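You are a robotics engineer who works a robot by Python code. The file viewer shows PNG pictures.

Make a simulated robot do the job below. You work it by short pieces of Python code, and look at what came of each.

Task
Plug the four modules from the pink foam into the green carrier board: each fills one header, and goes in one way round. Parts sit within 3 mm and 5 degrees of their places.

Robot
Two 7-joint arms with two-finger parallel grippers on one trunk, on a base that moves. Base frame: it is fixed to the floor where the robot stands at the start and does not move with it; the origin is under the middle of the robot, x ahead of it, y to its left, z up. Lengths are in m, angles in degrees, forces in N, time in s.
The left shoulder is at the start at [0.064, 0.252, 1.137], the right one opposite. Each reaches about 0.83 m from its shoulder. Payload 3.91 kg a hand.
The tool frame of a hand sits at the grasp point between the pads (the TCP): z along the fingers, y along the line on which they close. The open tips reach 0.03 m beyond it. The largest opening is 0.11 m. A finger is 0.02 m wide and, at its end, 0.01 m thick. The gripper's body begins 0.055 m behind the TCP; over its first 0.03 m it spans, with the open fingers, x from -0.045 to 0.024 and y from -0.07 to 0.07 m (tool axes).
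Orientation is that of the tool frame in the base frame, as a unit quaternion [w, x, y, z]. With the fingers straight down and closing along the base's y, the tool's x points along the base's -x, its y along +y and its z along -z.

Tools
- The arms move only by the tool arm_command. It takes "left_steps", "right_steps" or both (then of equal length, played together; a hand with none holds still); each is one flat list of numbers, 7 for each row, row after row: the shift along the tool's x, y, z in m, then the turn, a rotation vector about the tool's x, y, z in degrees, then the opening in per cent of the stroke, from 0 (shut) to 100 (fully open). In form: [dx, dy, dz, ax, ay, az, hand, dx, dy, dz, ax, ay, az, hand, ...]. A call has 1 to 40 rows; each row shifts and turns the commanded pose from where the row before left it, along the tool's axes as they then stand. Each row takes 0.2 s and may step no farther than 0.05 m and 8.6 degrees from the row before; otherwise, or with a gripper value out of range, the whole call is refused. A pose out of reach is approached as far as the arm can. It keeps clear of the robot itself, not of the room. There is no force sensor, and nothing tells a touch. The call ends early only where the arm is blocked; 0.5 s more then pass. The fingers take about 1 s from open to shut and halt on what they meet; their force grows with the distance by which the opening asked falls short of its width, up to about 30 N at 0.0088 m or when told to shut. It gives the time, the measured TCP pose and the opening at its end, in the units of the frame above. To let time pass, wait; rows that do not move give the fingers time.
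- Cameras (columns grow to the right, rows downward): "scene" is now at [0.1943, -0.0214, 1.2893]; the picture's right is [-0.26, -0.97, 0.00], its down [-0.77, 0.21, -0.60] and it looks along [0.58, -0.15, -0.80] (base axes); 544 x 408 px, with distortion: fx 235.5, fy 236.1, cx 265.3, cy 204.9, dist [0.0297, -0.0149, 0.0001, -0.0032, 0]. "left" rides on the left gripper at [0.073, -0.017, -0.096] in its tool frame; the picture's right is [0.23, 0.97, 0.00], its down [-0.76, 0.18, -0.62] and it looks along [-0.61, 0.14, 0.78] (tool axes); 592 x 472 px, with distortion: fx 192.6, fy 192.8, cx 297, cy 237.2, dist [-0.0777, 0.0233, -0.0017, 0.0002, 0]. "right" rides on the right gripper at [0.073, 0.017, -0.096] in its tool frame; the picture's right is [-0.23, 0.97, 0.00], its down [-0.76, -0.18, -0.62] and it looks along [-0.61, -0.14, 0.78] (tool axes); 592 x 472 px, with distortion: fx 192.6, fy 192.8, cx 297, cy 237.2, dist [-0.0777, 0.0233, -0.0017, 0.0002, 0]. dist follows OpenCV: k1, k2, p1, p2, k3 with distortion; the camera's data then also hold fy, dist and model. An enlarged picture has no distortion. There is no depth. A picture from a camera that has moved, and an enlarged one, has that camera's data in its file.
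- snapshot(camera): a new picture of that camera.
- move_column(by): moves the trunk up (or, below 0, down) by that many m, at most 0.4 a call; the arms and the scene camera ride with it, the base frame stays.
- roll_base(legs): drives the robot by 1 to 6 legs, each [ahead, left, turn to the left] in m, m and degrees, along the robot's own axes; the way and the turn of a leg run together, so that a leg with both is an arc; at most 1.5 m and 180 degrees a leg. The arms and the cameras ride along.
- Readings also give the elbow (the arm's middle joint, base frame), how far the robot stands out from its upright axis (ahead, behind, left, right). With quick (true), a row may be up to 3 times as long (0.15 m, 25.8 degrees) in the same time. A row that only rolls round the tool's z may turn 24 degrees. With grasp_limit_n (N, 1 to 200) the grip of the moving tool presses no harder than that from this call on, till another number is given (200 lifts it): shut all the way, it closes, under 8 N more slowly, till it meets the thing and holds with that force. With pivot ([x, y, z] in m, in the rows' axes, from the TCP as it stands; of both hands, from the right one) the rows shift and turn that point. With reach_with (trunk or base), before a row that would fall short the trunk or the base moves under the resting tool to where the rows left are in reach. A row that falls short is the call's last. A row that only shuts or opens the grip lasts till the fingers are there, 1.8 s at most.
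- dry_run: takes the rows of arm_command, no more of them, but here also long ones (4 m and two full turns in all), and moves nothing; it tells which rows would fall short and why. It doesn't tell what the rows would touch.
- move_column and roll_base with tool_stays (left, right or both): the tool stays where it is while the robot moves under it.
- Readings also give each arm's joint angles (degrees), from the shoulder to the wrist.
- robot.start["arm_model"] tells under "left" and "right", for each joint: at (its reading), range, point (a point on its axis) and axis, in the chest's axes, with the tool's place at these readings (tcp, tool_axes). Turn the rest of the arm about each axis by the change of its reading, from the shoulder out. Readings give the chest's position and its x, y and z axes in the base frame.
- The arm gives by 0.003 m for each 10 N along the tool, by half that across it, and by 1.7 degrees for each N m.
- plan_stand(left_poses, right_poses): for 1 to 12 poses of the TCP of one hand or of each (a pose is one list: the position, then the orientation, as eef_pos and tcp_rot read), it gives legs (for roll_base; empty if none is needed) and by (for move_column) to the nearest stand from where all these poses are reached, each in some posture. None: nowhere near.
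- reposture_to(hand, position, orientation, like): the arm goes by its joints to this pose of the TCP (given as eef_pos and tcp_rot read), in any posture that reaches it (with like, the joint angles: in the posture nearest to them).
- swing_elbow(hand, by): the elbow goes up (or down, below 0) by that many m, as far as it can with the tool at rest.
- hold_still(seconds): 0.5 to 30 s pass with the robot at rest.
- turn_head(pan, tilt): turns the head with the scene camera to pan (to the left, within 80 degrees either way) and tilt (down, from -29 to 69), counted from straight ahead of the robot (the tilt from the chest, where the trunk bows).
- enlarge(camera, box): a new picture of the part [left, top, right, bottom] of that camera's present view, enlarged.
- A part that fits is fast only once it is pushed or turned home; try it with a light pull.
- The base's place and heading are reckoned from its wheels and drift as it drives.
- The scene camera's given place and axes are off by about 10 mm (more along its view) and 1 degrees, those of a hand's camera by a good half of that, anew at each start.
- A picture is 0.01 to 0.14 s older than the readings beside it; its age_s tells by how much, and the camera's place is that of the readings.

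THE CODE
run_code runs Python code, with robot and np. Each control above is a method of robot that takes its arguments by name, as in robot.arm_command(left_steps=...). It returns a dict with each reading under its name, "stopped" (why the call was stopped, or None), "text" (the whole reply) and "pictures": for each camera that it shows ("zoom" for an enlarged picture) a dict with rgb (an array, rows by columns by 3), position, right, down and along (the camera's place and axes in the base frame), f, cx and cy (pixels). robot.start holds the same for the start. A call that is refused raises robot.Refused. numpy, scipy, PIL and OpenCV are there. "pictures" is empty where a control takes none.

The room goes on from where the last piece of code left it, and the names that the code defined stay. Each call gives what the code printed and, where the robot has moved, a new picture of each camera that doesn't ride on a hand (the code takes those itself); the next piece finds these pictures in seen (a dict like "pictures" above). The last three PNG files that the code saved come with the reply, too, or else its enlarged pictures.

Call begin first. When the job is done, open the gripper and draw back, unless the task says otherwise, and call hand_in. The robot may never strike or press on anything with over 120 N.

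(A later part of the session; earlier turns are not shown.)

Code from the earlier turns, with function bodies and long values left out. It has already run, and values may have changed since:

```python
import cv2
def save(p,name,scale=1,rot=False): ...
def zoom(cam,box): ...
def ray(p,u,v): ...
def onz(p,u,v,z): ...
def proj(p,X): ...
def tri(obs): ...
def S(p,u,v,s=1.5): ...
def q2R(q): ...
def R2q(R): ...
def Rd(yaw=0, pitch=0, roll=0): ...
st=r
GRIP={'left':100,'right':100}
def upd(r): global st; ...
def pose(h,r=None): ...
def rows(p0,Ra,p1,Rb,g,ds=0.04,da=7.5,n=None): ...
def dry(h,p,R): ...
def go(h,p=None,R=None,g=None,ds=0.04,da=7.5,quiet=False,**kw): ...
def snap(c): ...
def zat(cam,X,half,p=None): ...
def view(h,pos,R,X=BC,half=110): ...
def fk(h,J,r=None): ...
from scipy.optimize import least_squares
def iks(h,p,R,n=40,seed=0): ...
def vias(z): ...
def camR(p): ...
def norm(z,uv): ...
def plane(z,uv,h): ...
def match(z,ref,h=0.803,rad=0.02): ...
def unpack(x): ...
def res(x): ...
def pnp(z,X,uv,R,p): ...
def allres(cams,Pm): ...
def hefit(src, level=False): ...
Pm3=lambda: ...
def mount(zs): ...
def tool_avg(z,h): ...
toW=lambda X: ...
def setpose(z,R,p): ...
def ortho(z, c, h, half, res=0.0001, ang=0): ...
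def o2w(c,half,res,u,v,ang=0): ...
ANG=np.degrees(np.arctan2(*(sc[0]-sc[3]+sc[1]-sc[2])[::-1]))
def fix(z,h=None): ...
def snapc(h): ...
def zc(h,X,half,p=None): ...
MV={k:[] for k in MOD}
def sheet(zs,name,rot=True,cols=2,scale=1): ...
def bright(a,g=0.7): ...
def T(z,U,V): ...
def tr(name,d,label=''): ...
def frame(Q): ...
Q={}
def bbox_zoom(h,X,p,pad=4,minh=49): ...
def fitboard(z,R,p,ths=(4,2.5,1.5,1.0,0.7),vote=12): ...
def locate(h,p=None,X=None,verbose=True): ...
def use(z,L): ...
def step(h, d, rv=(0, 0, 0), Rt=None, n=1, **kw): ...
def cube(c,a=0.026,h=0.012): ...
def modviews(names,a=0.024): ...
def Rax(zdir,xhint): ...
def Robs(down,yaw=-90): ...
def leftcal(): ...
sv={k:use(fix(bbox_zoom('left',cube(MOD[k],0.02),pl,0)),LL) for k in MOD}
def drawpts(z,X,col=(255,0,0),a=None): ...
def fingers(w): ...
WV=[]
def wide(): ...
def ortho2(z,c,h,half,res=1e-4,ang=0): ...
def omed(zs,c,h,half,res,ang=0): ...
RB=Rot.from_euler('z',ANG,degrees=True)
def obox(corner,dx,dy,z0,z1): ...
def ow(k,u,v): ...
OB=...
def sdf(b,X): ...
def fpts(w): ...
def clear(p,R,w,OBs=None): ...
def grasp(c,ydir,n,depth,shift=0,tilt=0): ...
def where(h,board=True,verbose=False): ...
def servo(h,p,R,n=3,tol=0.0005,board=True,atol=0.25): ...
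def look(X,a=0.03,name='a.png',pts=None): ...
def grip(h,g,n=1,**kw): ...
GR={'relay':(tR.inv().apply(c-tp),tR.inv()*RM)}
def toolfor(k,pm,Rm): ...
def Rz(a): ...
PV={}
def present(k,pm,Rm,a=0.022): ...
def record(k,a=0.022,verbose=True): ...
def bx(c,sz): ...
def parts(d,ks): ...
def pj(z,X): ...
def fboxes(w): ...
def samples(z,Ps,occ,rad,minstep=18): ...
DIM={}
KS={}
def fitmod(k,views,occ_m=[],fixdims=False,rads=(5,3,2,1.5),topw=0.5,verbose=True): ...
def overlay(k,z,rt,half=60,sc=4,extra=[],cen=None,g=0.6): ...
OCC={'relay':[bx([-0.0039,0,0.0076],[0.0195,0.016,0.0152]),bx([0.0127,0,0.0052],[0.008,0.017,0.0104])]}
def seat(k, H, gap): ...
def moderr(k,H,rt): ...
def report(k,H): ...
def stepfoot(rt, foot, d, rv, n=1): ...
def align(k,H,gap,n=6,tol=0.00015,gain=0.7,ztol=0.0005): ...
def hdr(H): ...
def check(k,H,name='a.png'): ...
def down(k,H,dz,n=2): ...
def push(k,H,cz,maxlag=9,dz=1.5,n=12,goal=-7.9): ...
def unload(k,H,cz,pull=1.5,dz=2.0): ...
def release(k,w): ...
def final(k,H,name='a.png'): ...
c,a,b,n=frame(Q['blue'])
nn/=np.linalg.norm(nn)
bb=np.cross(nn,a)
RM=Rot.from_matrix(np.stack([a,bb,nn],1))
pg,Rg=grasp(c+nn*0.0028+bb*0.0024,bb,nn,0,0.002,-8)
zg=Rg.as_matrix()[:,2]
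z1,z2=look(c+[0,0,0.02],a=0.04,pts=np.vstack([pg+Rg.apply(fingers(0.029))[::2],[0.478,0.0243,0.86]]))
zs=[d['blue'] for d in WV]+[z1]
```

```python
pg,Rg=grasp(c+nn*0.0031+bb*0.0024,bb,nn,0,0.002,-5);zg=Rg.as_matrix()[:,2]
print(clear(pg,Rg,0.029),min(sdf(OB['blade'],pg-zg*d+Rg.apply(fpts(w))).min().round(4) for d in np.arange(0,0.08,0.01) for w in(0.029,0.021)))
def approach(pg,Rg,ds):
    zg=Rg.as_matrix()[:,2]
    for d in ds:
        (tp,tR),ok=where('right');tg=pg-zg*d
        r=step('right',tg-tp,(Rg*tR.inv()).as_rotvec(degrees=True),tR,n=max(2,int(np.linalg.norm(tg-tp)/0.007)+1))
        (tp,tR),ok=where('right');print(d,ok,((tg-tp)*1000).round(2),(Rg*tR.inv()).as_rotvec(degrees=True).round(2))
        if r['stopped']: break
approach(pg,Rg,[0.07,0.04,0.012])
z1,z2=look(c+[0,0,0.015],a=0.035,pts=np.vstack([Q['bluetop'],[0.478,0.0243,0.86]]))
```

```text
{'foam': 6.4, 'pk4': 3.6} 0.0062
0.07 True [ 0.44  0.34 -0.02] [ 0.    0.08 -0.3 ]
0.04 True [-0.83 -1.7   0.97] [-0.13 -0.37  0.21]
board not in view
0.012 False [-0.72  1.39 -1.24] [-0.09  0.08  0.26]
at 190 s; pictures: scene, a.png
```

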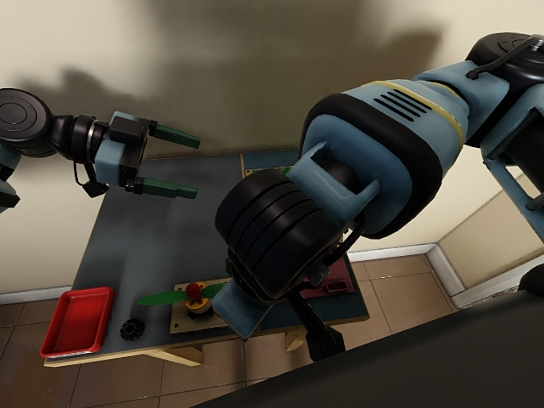

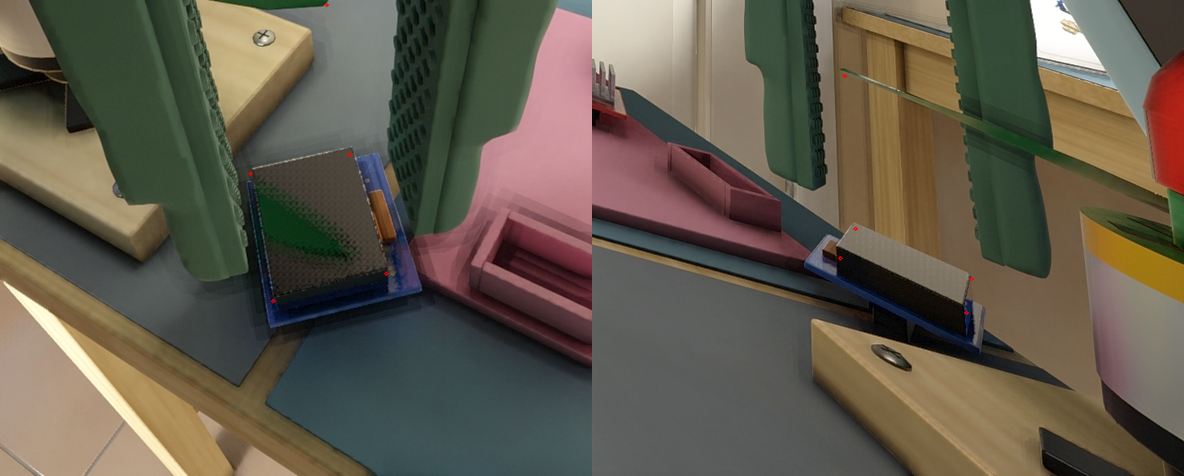

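```python
def transfit(z,X,UV):
    uv=np.array([T(z,*q)[1:] for q in UV],float);X=np.array(X)
    s_=least_squares(lambda d:(pj(z,X-d/1000)-uv).ravel(),np.zeros(3));print('cam shift mm',s_.x.round(2),'res',np.abs(s_.fun).round(1));return s_.x/1000
d=transfit(z1,Q['bluetop']+Q['blue'][:3],[(355,148),(388,268),(275,296),(252,167),(381,152),(421,290),(269,326)])
tp,tR=z1['tool'];tp=tp+d
print(((pg-zg*0.012-tp)*1000).round(2))
step('right',pg-zg*0.002-tp,(0,0,0),tR,n=4)
upd(robot.hold_still(seconds=0.5))
(tp,tR),ok=where('right',False);print(((pg-tp)*1000).round(2))
z1,z2=look(c,a=0.022,pts=np.array(Q['bluetop']))
```

```text
cam shift mm [ 0.42  0.98 -3.3 ] res [3.2 0.4 1.7 0.2 1.  0.3 1.2 0.3 2.  2.5 3.2 1.2 1.7 3.2]
[-1.14  0.41  2.06]
[ 2.04  1.12 -5.81]
at 191 s; pictures: scene, a.png
```

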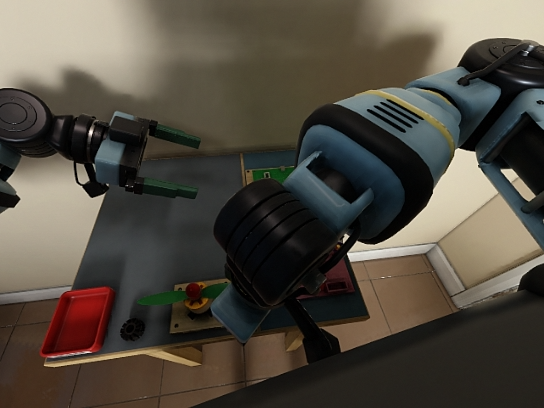

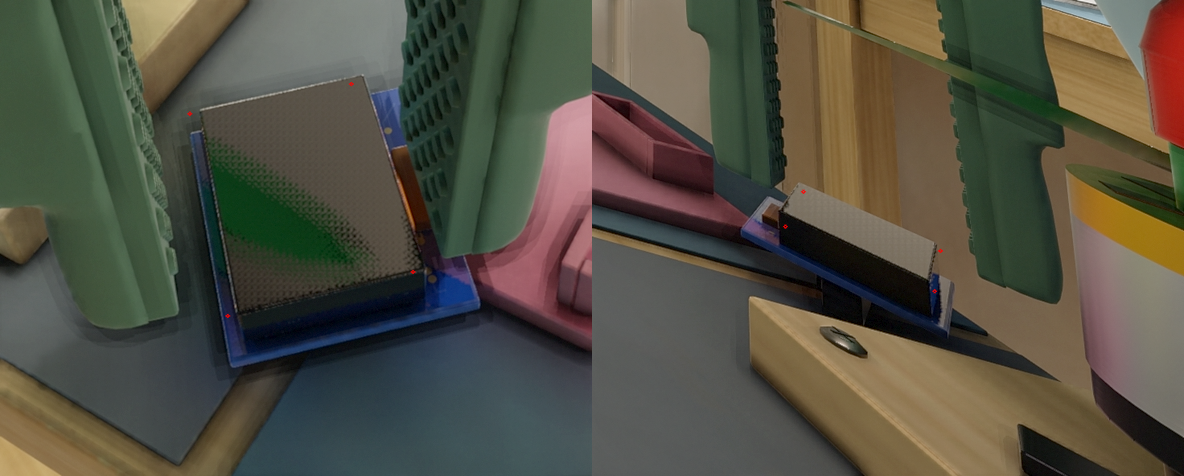

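```python
LL=locate('left');z2=use(z2,LL);MV['o']=[z1,z2]
Qn=[tr('o',{0:(363,75),1:(780,212)}),tr('o',{0:(423,270),1:(799,183)}),tr('o',{0:(238,313),1:(938,244)}),tr('o',{0:(200,108),1:(932,281)})];frame(Qn)
tp,tR=z1['tool'];print('in tool mm',(tR.inv().apply(np.array(Qn)-tp)*1000).round(1))
F=tp+tR.apply(fingers(st['right_opening']))[::2]
save(drawpts(z2,np.vstack([F,Qn])),'a.png',2,rot=True)
```

```text
locate left n 42 e 0.077 shift mm [ 0.04  0.7  -1.39] deg [ 0.06  0.01 -0.03]
o  [0.4821 0.0239 0.815 ] [0.9 0.9]
o  [0.4576 0.0068 0.815 ] [0.67 0.67]
o  [0.4452 0.0248 0.815 ] [0.9 0.9]
o  [0.4697 0.042  0.8153] [1.03 1.03]
 c [0.4637 0.0244 0.8151] a [-24.5 -17.2  -0.2] 30.0 b [-12.4  18.    0.2] 21.9 n [ 0.001 -0.011  1.   ] tilt 0.6 yaw a -145.0 yaw b 124.5
in tool mm [[-19.  -11.9  32.9]
 [ 10.9 -11.9  30.8]
 [ 10.8   9.9  31.7]
 [-19.1  10.   33.5]]
at 191 s; pictures: a.png
```

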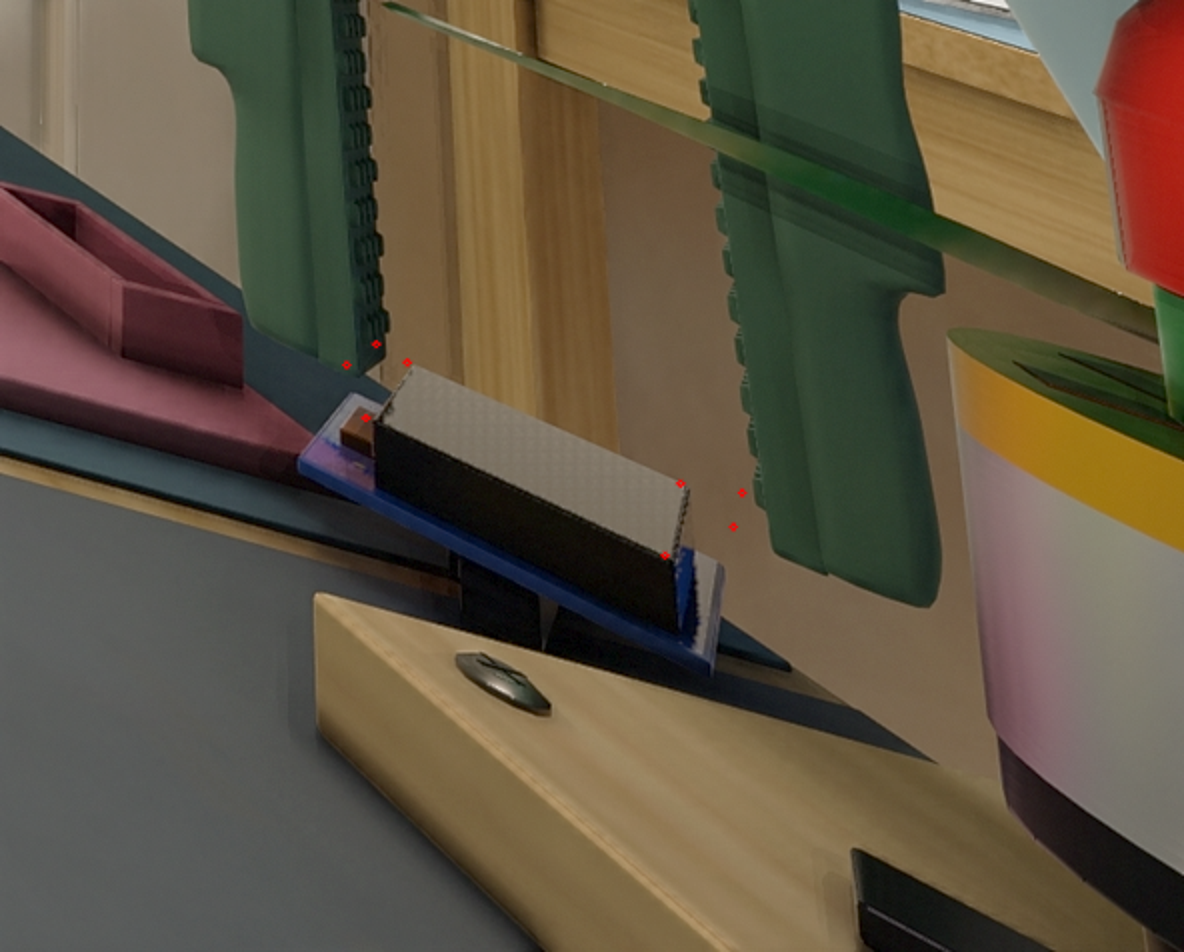

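```python
r=upd(robot.arm_command(right_steps=[-0.0004,-0.0002,0.0018,0.4,0,0,GRIP['right']]*3))
upd(robot.hold_still(seconds=0.5))
z1,z2=look(c,a=0.022)
LL=locate('left');z2=use(z2,LL);tp,tR=z1['tool'];print(((pg-tp)*1000).round(2))
save(drawpts(z2,np.vstack([tp+tR.apply(fingers(st['right_opening']))[::2],Qn])),'b.png',2,rot=True)
```

```text
locate left n 41 e 0.063 shift mm [-0.02  0.71 -1.35] deg [ 0.07  0.02 -0.02]
[ 1.68 -0.6  -0.41]
at 193 s; pictures: scene, a.png, b.png
```

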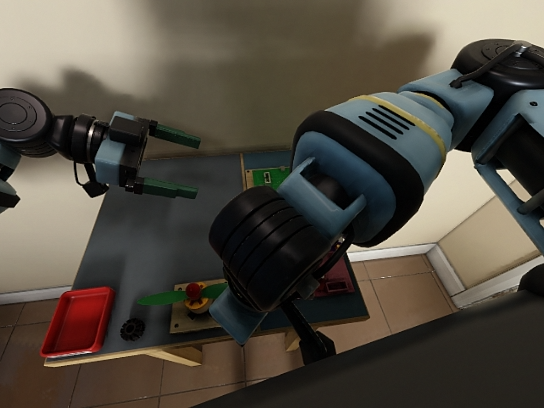

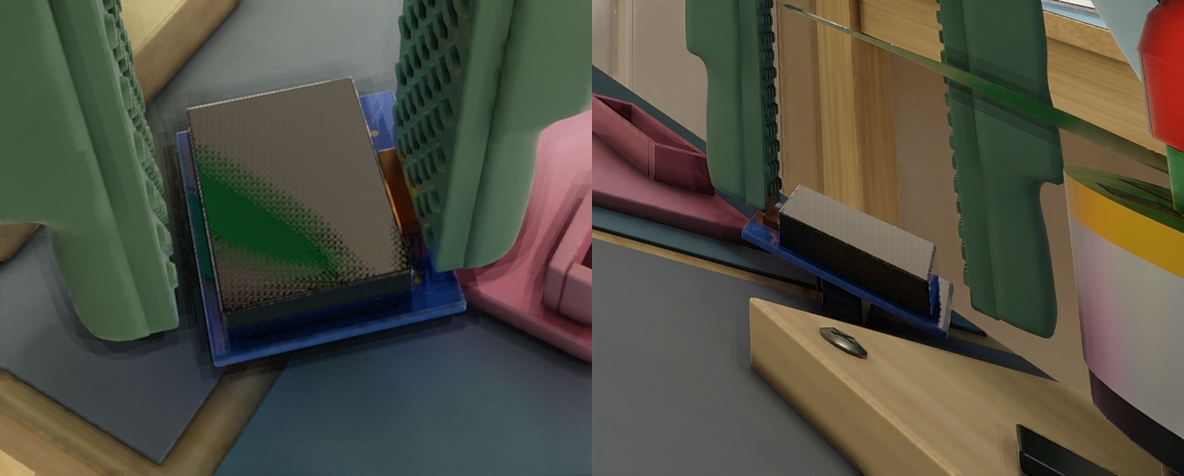

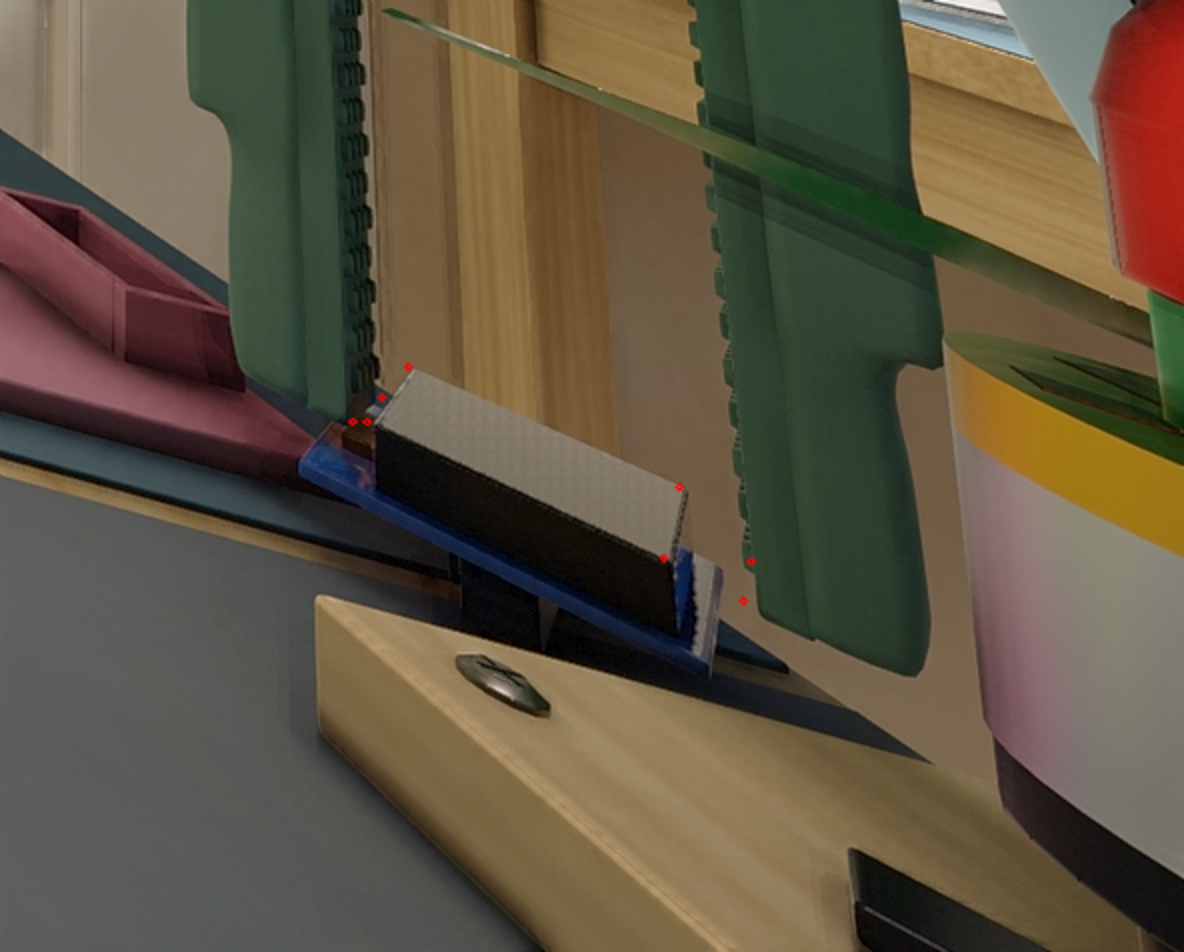

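```python
grip('right',22);grip('right',17);grip('right',0)
z1,z2=look(c,a=0.022)
LL=locate('left');z2=use(z2,LL);tp,tR=z1['tool']
save(drawpts(z2,np.vstack([Qn])),'b.png',2,rot=True)
```

```text
opening 0.0239 None
opening 0.0215 None
opening 0.0209 None
locate left n 42 e 0.065 shift mm [-0.01  0.71 -1.43] deg [0.01 0.01 0.02]
at 194 s; pictures: scene, a.png, b.png
```

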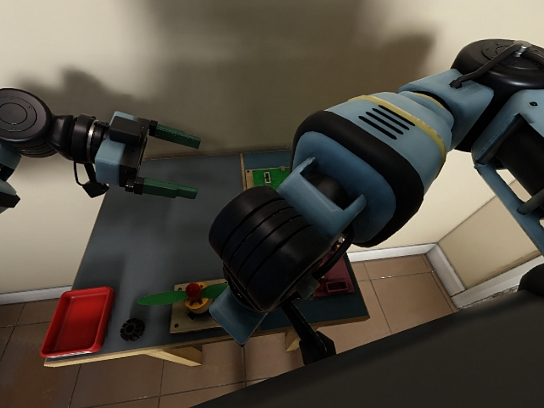

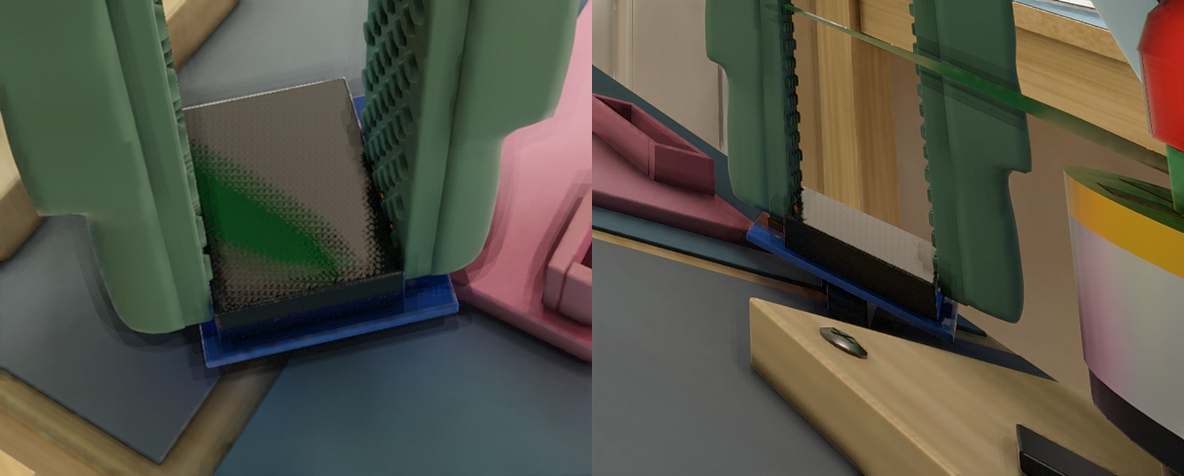

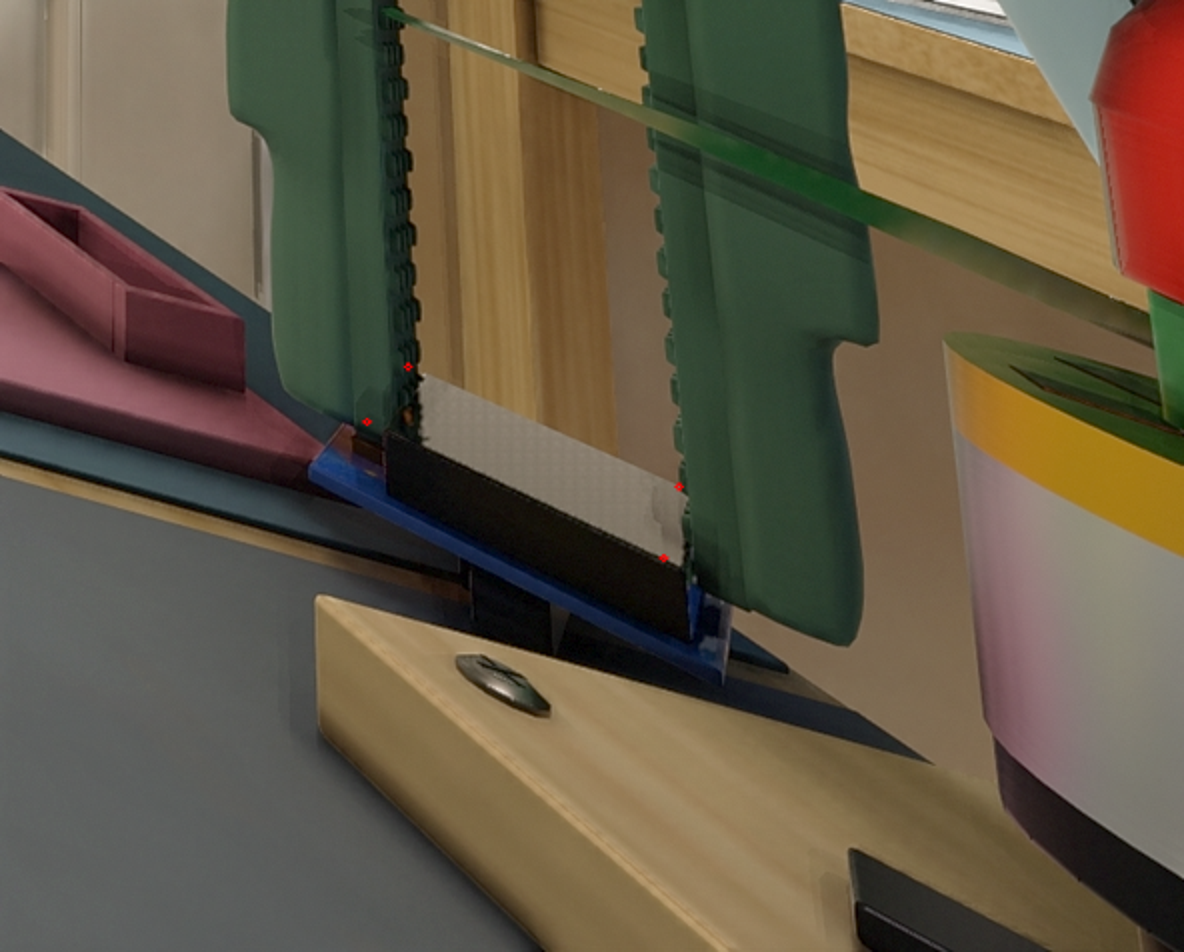

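```python
tp,tR=z1['tool']
GR['blue']=(tR.inv().apply(c+bb*0.0008-tp),tR.inv()*RM)
step('right',tR.apply([0,0,-0.018]),n=4);print(st['right_opening'])
step('right',[-0.008,-0.045,0.004],n=5);print(st['right_opening'],st['right_joint angles'])
step('right',[0.01,-0.02,0.07],n=5);print(st['right_opening'])
pr=snapc('right');save(pr,'a.png',1.5,rot=True)
```

```text
0.0209
0.0209 [125.1, 29.9, -93.4, 142.3, -93.8, 85.0, -102.4]
0.0209
at 198 s; pictures: scene, a.png
```

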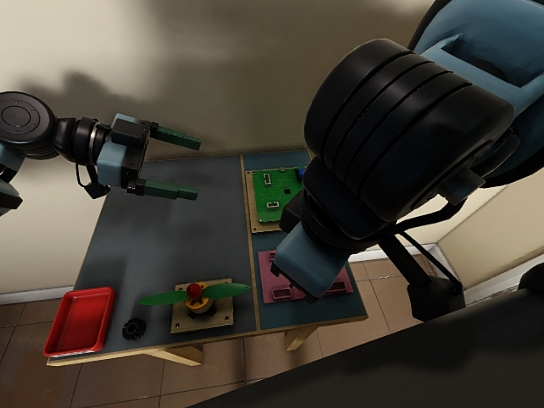

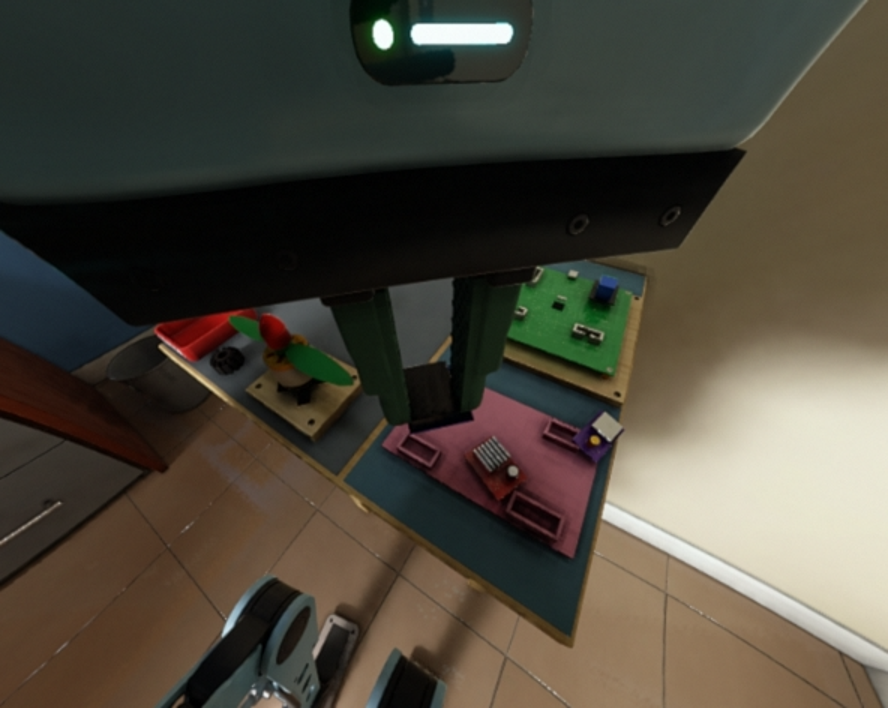

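```python
def vias(z):
    a=z['rgb'].astype(np.float32);lo=z.get('cam')=='left'
    r=cv2.GaussianBlur(a[...,0],(0,0),0.9)-cv2.GaussianBlur(a[...,0],(0,0),3.0)
    bg=cv2.medianBlur(z['rgb'],11).astype(np.float32);q=1.12 if lo else 1.35
    green=(bg[...,1]>bg[...,0]*q)&(bg[...,1]>bg[...,2]*q)&(bg[...,1]>25)
    green=cv2.erode(green.astype(np.uint8),np.ones((5,5)))>0
    mx=(r==cv2.dilate(r,np.ones((5,5))))&(r>(3.5 if lo else 7))&green&(a[...,0]>a[...,2]*(1.1 if lo else 1.25))&(a[...,0]>(0.5 if lo else 0.6)*a[...,1])
    out=[]
    for v,u in zip(*np.nonzero(mx)):
        if min(u,v)<4 or u>a.shape[1]-5 or v>a.shape[0]-5: continue
        w=np.clip(r[v-2:v+3,u-2:u+3]-0.3*r[v,u],0,None);yy,xx=np.mgrid[-2:3,-2:3]
        out.append([u+(w*xx).sum()/w.sum(),v+(w*yy).sum()/w.sum()])
    return np.array(out)
go('right',[0.60,-0.07,0.93],Rd(0),quiet=True)
for yaw in (0,-90,-135,-180):
    present('blue',[0.66,-0.075,0.89],Rz(ANG+yaw))
print(st['right_joint angles'],st['right_opening'])
sheet([bright(z,0.6) for z in PV['blue']],'a.png')
```

```text
locate right n 141 e 0.037 shift mm [0.12 1.03 0.35] deg [ 0.01 -0.11  0.04]
locate left n 96 e 0.091 shift mm [-0.07  0.73 -1.47] deg [ 0.04  0.02 -0.01]
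locate right n 109 e 0.047 shift mm [ 0.43  0.27 -0.14] deg [-0.    0.01 -0.02]
locate left n 98 e 0.095 shift mm [-0.21  0.7  -1.52] deg [ 0.02 -0.03  0.07]
locate right n 126 e 0.051 shift mm [-0.19 -0.22  0.06] deg [ 0.06 -0.01 -0.05]
locate left n 101 e 0.087 shift mm [-0.19  0.63 -1.54] deg [ 0.02 -0.03  0.07]
locate right n 125 e 0.044 shift mm [ 0.62 -0.61 -0.03] deg [ 0.12 -0.01 -0.  ]
locate left n 101 e 0.123 shift mm [-0.17  0.7  -1.61] deg [-0.02  0.01  0.05]
[139.2, 32.7, -100.8, 97.6, -71.3, 86.5, 71.7] 0.0209
at 211 s; pictures: scene, a.png
```

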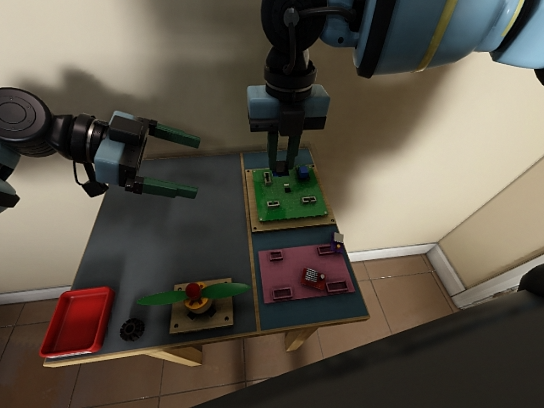

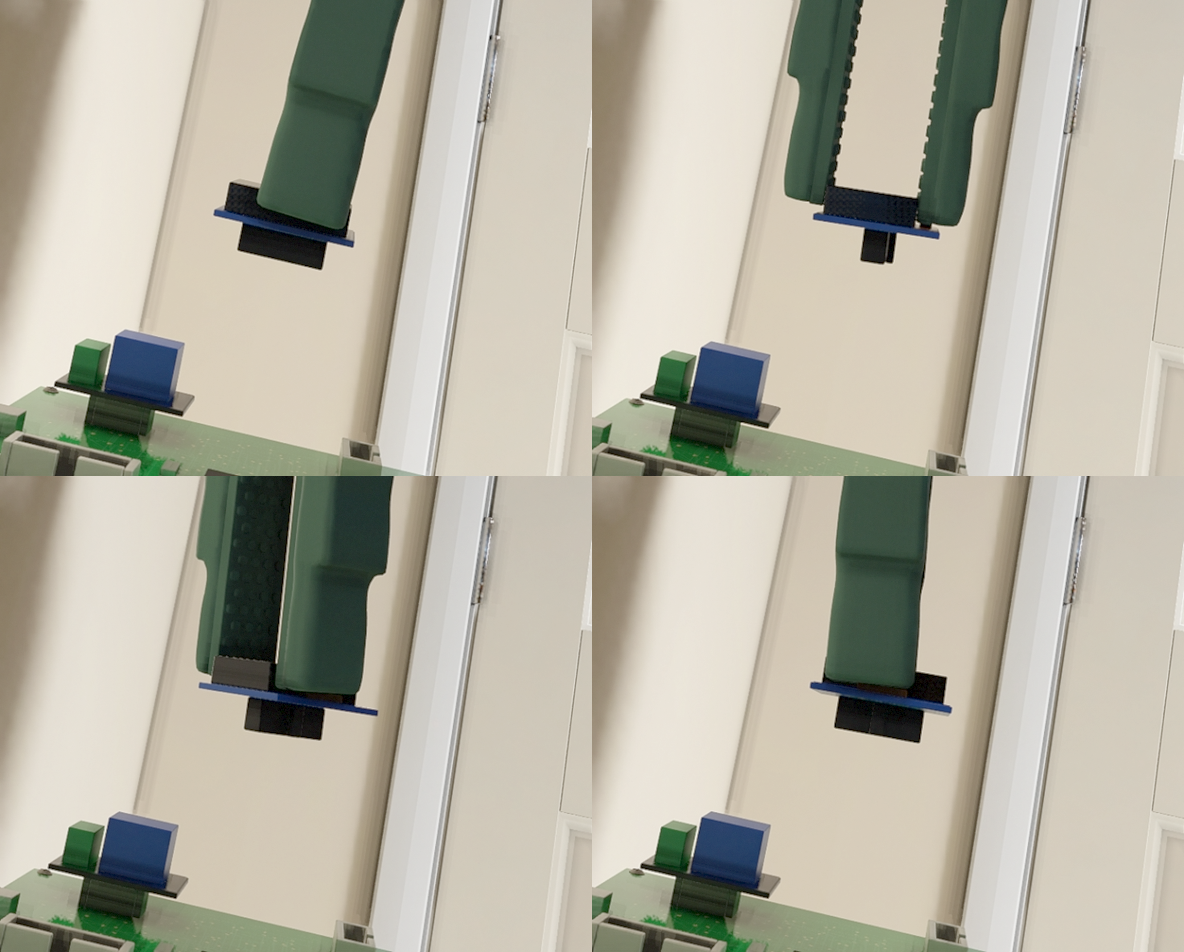

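```python
DIM['blue']=np.array([34,30,1.5,21.3,5.7,8,0,0,3.5,1.95])/1000;KS['blue']=-1
OCC['blue']=[bx([0,0.0024,0.0035],[0.031,0.023,0.007])]
fitmod('blue',PV['blue'],OCC['blue'],fixdims=True,rads=(7,5,4,3),topw=0);fitmod('blue',PV['blue'],OCC['blue'],rads=(4,3,2,1.5))
sheet([overlay('blue',z,z['rt'],45,5) for z in PV['blue']],'a.png');z=PV['blue'][1];save(overlay('blue',z['top'],z['rt'],180,2),'b.png',rot=True)
```

```text
shift mm [0.17 0.44 0.46] deg [-2.52 -1.04 -0.2 ] dims [34.   30.    1.5  21.3   5.7   8.    0.    0.    3.5   1.95] res [(135, 0.2), (120, 0.17), (158, 0.28), (106, 0.32)]
shift mm [-0.06 -0.11 -0.05] deg [-0.29  0.09 -0.21] dims [33.94 29.92  1.44 21.34  5.53  8.03  0.08  0.14  0.54  2.03] res [(135, 0.31), (121, 0.11), (165, 0.25), (128, 0.17), (212, 0.26), (211, 0.11), (209, 0.13), (204, 0.1)]
at 211 s; pictures: a.png, b.png
```

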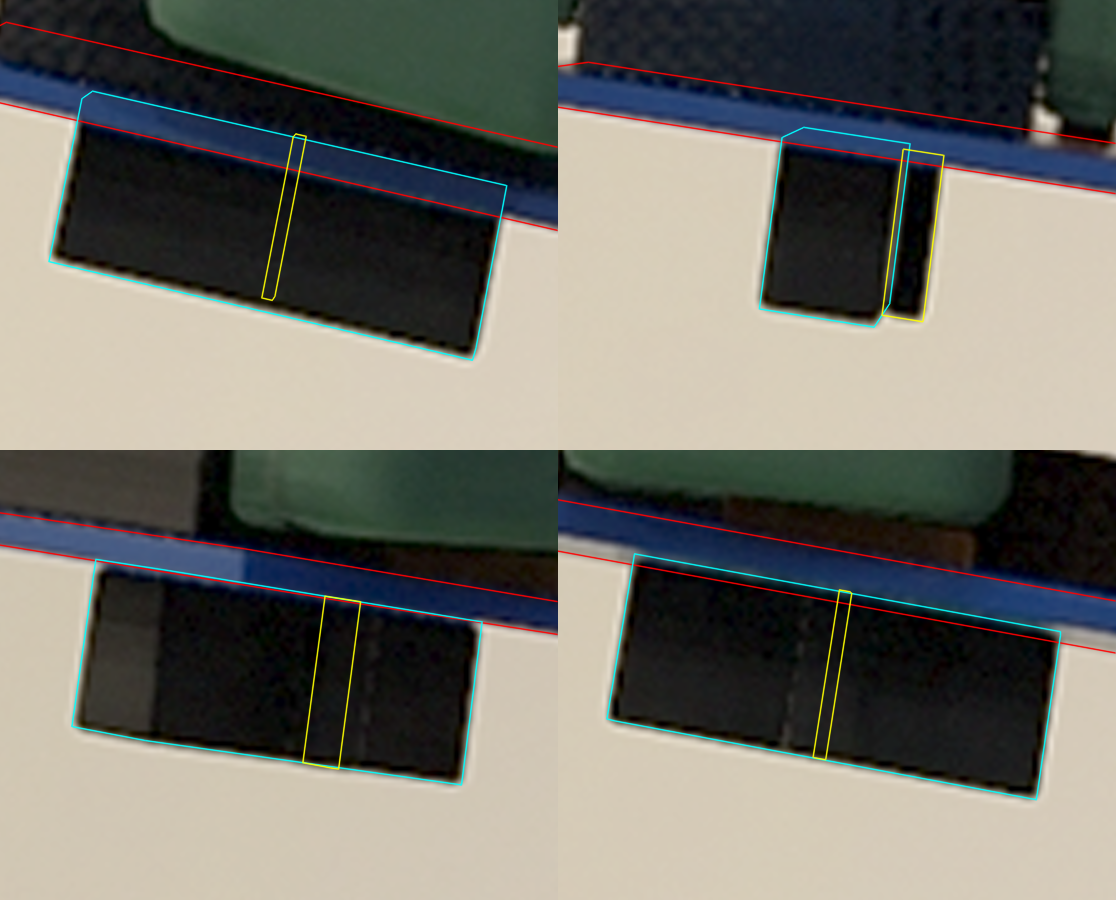

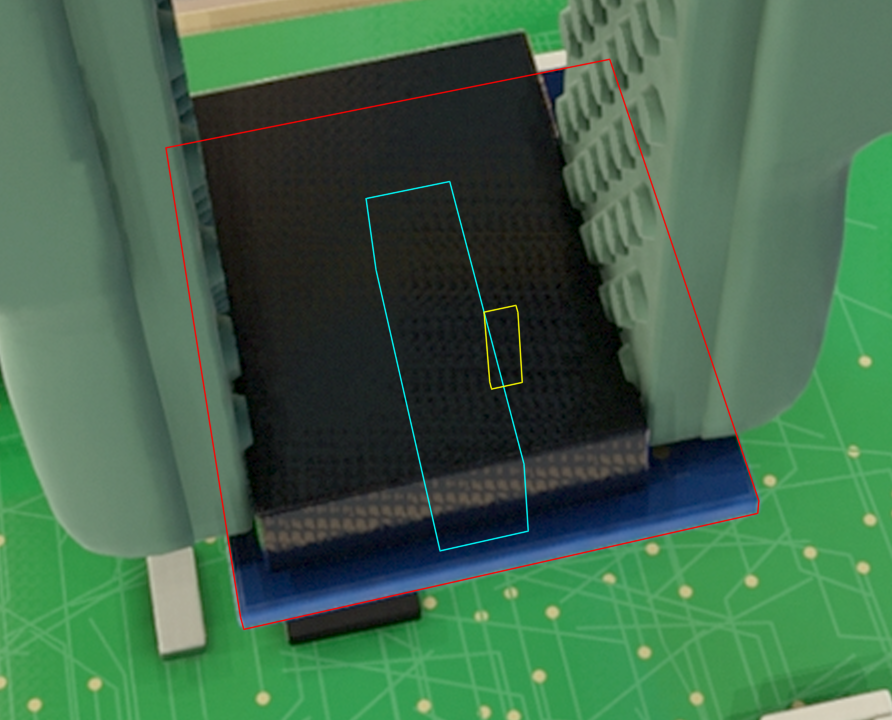

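```python
DIM['blue']=np.array([33.95,29.95,1.45,21.3,5.65,8.02,0,0,3.5,1.95])/1000
fitmod('blue',PV['blue'],OCC['blue'],fixdims=True,rads=(2,1.5))
print(GR['blue'][0]*1000,GR['blue'][1].as_matrix().round(3))
pm,Rm=seat('blue','NR',0.03);p,R=toolfor('blue',pm,Rm)
print(dry('right',p,R));go('right',p,R)
align('blue','NR',0.012,n=1)
align('blue','NR',0.003)
z=check('blue','NR')
```

```text
shift mm [0.02 0.04 0.01] deg [ 0.09 -0.04  0.1 ] dims [3.395e+01 2.995e+01 1.450e+00 2.130e+01 5.650e+00 8.020e+00 1.000e-02
 1.000e-02 3.500e+00 1.950e+00] res [(135, 0.25), (119, 0.24), (159, 0.27), (120, 0.25), (213, 0.24), (211, 0.11), (210, 0.16), (205, 0.1)]
[-2.8855251  -1.84692526 33.27800476] [[-0.998  0.001 -0.07 ]
 [-0.001  1.     0.022]
 [ 0.07   0.022 -0.997]]
every row is in reach
right at [ 0.6258 -0.1233  0.8999] err mm [ 0.9  0.3 -1.9] rot err [ 0.19 -0.22 -0.42] open 0.0209 J [137.4, 41.3, -99.1, 113.1, -82.3, 89.6, -10.4]
  True foot (board axes) mm [ 1.06  0.17 27.93] rot [ 0.19 -0.11 -0.3 ] open 0.0209
  True foot (board axes) mm [ 0.22 -0.02 14.64] rot [-0.13 -0.11  0.21] open 0.0209
  True foot (board axes) mm [ 0.22 -0.02 14.63] rot [-0.13 -0.12  0.21] open 0.0209
  True foot (board axes) mm [0.09 0.65 2.25] rot [-0.2  -0.02 -0.22] open 0.0209
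  True foot (board axes) mm [ 0.12 -0.13  2.14] rot [-0.15 -0.04 -0.27] open 0.0209
  True foot (board axes) mm [-0.15 -0.2   3.18] rot [-0.07  0.48  0.22] open 0.0209
  True foot (board axes) mm [ 0.23 -0.17  3.11] rot [ 0.35 -0.09  0.2 ] open 0.0209
  True foot (board axes) mm [-0.95  1.15  3.05] rot [-0.16 -0.02 -0.23] open 0.0209
  True foot (board axes) mm [-0.74  0.34  2.13] rot [-0.15 -0.05  0.2 ] open 0.0209
located (True, True)
at 218 s; pictures: scene, a.png
```

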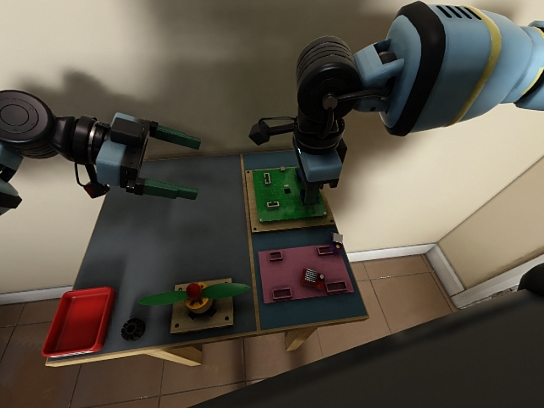

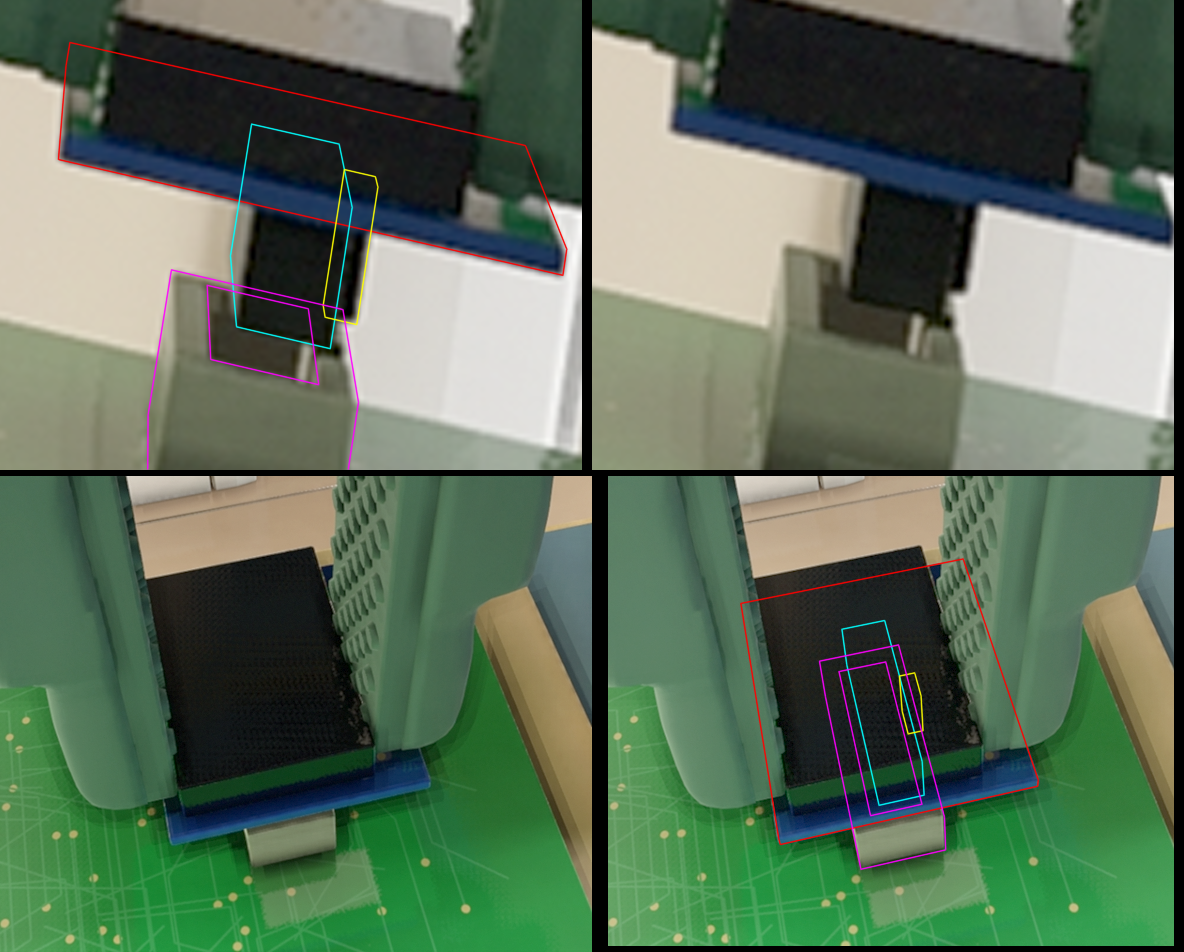

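```python
def align2(k,H,glo=0.0005,ghi=0.0016,n=25,tol=0.0002,gain=0.5,atol=0.55):
    for i in range(n+1):
        rt,e,rv,foot,ok=report(k,H)
        if not ok: return False
        eb=RB.inv().apply(e);lat=np.abs(eb[:2]).max()<tol;rok=np.abs(rv).max()<atol
        if lat and rok and glo<=e[2]<=ghi: return e[2]*1000
        if i==n: return False
        d=-e*gain;d[2]=0
        if e[2]<glo: d[2]=0.0007
        elif e[2]>ghi: d[2]=-min(0.001,0.6*(e[2]-(glo+ghi)/2))
        stepfoot(rt,foot,d,-rv*0.5*(np.abs(rv)>atol*0.9),n=1)
g=align2('blue','NR');print(g)
if g:
    step('right',[0,0,-(g+2.5)/1000],n=2);cz=-2.5;report('blue','NR')
    z=check('blue','NR')
```

```text
True foot (board axes) mm [-0.74  0.34  2.13] rot [-0.14 -0.05  0.2 ] open 0.0209
  True foot (board axes) mm [ 0.37 -0.22  2.62] rot [-0.1  -0.02  0.18] open 0.0209
  True foot (board axes) mm [ 0.47 -0.18  1.03] rot [-0.14 -0.03  0.2 ] open 0.0209
  True foot (board axes) mm [ 0.39 -0.17  0.93] rot [-0.13 -0.04  0.21] open 0.0209
  True foot (board axes) mm [-0.28  0.82  0.98] rot [-0.16 -0.05  0.25] open 0.0209
  True foot (board axes) mm [-0.08  0.46  0.94] rot [-0.14 -0.03  0.21] open 0.0209
  True foot (board axes) mm [-0.1  -0.7   0.88] rot [-0.12 -0.04  0.18] open 0.0209
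  True foot (board axes) mm [-0.03  0.35  0.92] rot [-0.14 -0.04  0.22] open 0.0209
  True foot (board axes) mm [-0.05  0.34  0.87] rot [-0.11 -0.02  0.21] open 0.0209
  True foot (board axes) mm [ 0.01 -0.7   0.79] rot [-0.09 -0.06  0.19] open 0.0209
  True foot (board axes) mm [-0.88  0.41  0.88] rot [-0.13 -0.03  0.22] open 0.0209
  True foot (board axes) mm [0.08 0.33 0.83] rot [-0.12 -0.01  0.2 ] open 0.0209
  True foot (board axes) mm [ 0.01 -0.66  0.8 ] rot [-0.12 -0.03  0.19] open 0.0209
  True foot (board axes) mm [0.09 0.28 0.85] rot [-0.15 -0.02  0.22] open 0.0209
  True foot (board axes) mm [0.12 0.32 0.83] rot [-0.12 -0.02  0.21] open 0.0209
  True foot (board axes) mm [ 0.04 -0.65  0.78] rot [-0.13 -0.03  0.18] open 0.0209
  True foot (board axes) mm [0.04 0.15 0.82] rot [-0.15 -0.01  0.22] open 0.0209
0.8212527209394693
  True foot (board axes) mm [ 0.01 -0.4  -1.02] rot [-0.05 -0.05  0.19] open 0.0209
located (True, True)
at 226 s; pictures: scene, a.png
```

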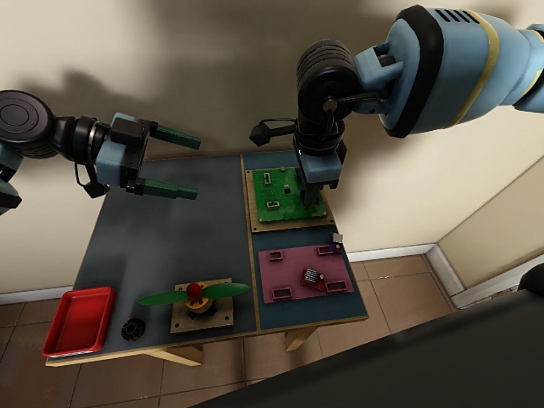

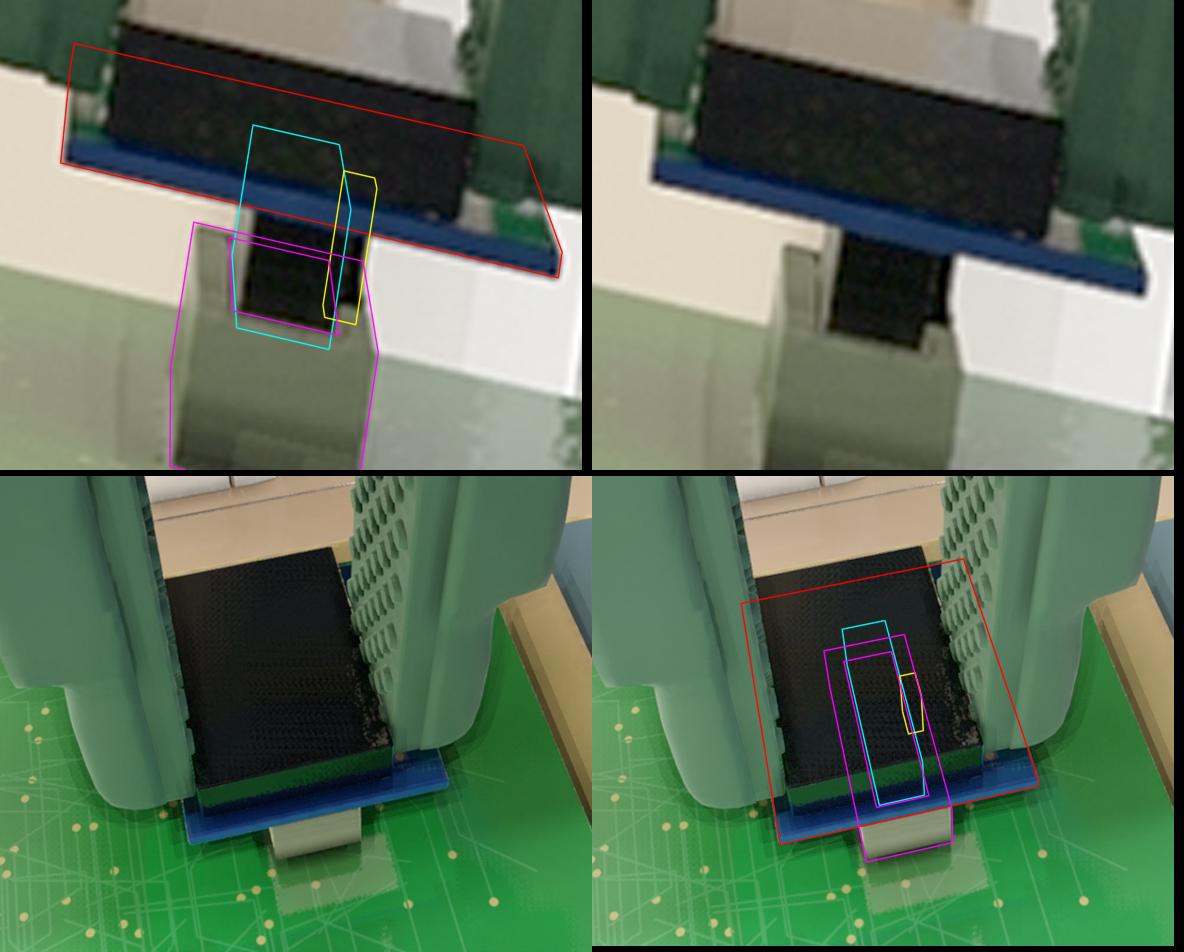

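```python
cz=push('blue','NR',cz,maxlag=11,goal=-7.3,n=14)
z=check('blue','NR')
```

```text
True foot (board axes) mm [ 0.01 -0.36 -1.37] rot [-0.16 -0.04  0.19] open 0.0209
   cmd -4.0 lag 2.63
  True foot (board axes) mm [ 0.03 -0.33 -1.82] rot [-0.16 -0.09  0.19] open 0.0209
   cmd -5.5 lag 3.68
  True foot (board axes) mm [ 0.03 -0.24 -2.55] rot [-0.19 -0.09  0.19] open 0.0209
   cmd -7.0 lag 4.45
  True foot (board axes) mm [ 0.05 -0.18 -3.31] rot [-0.23  0.02  0.18] open 0.0209
   cmd -8.5 lag 5.19
  True foot (board axes) mm [ 0.05 -0.07 -3.99] rot [-0.31 -0.14  0.19] open 0.0209
   cmd -10.0 lag 6.01
  True foot (board axes) mm [ 0.07  0.19 -6.45] rot [-0.45 -0.12  0.2 ] open 0.0209
   cmd -11.5 lag 5.05
  True foot (board axes) mm [ 0.08  0.15 -7.78] rot [-0.29 -0.13  0.21] open 0.0209
   cmd -13.0 lag 5.22
located (True, True)
at 231 s; pictures: scene, a.png
```

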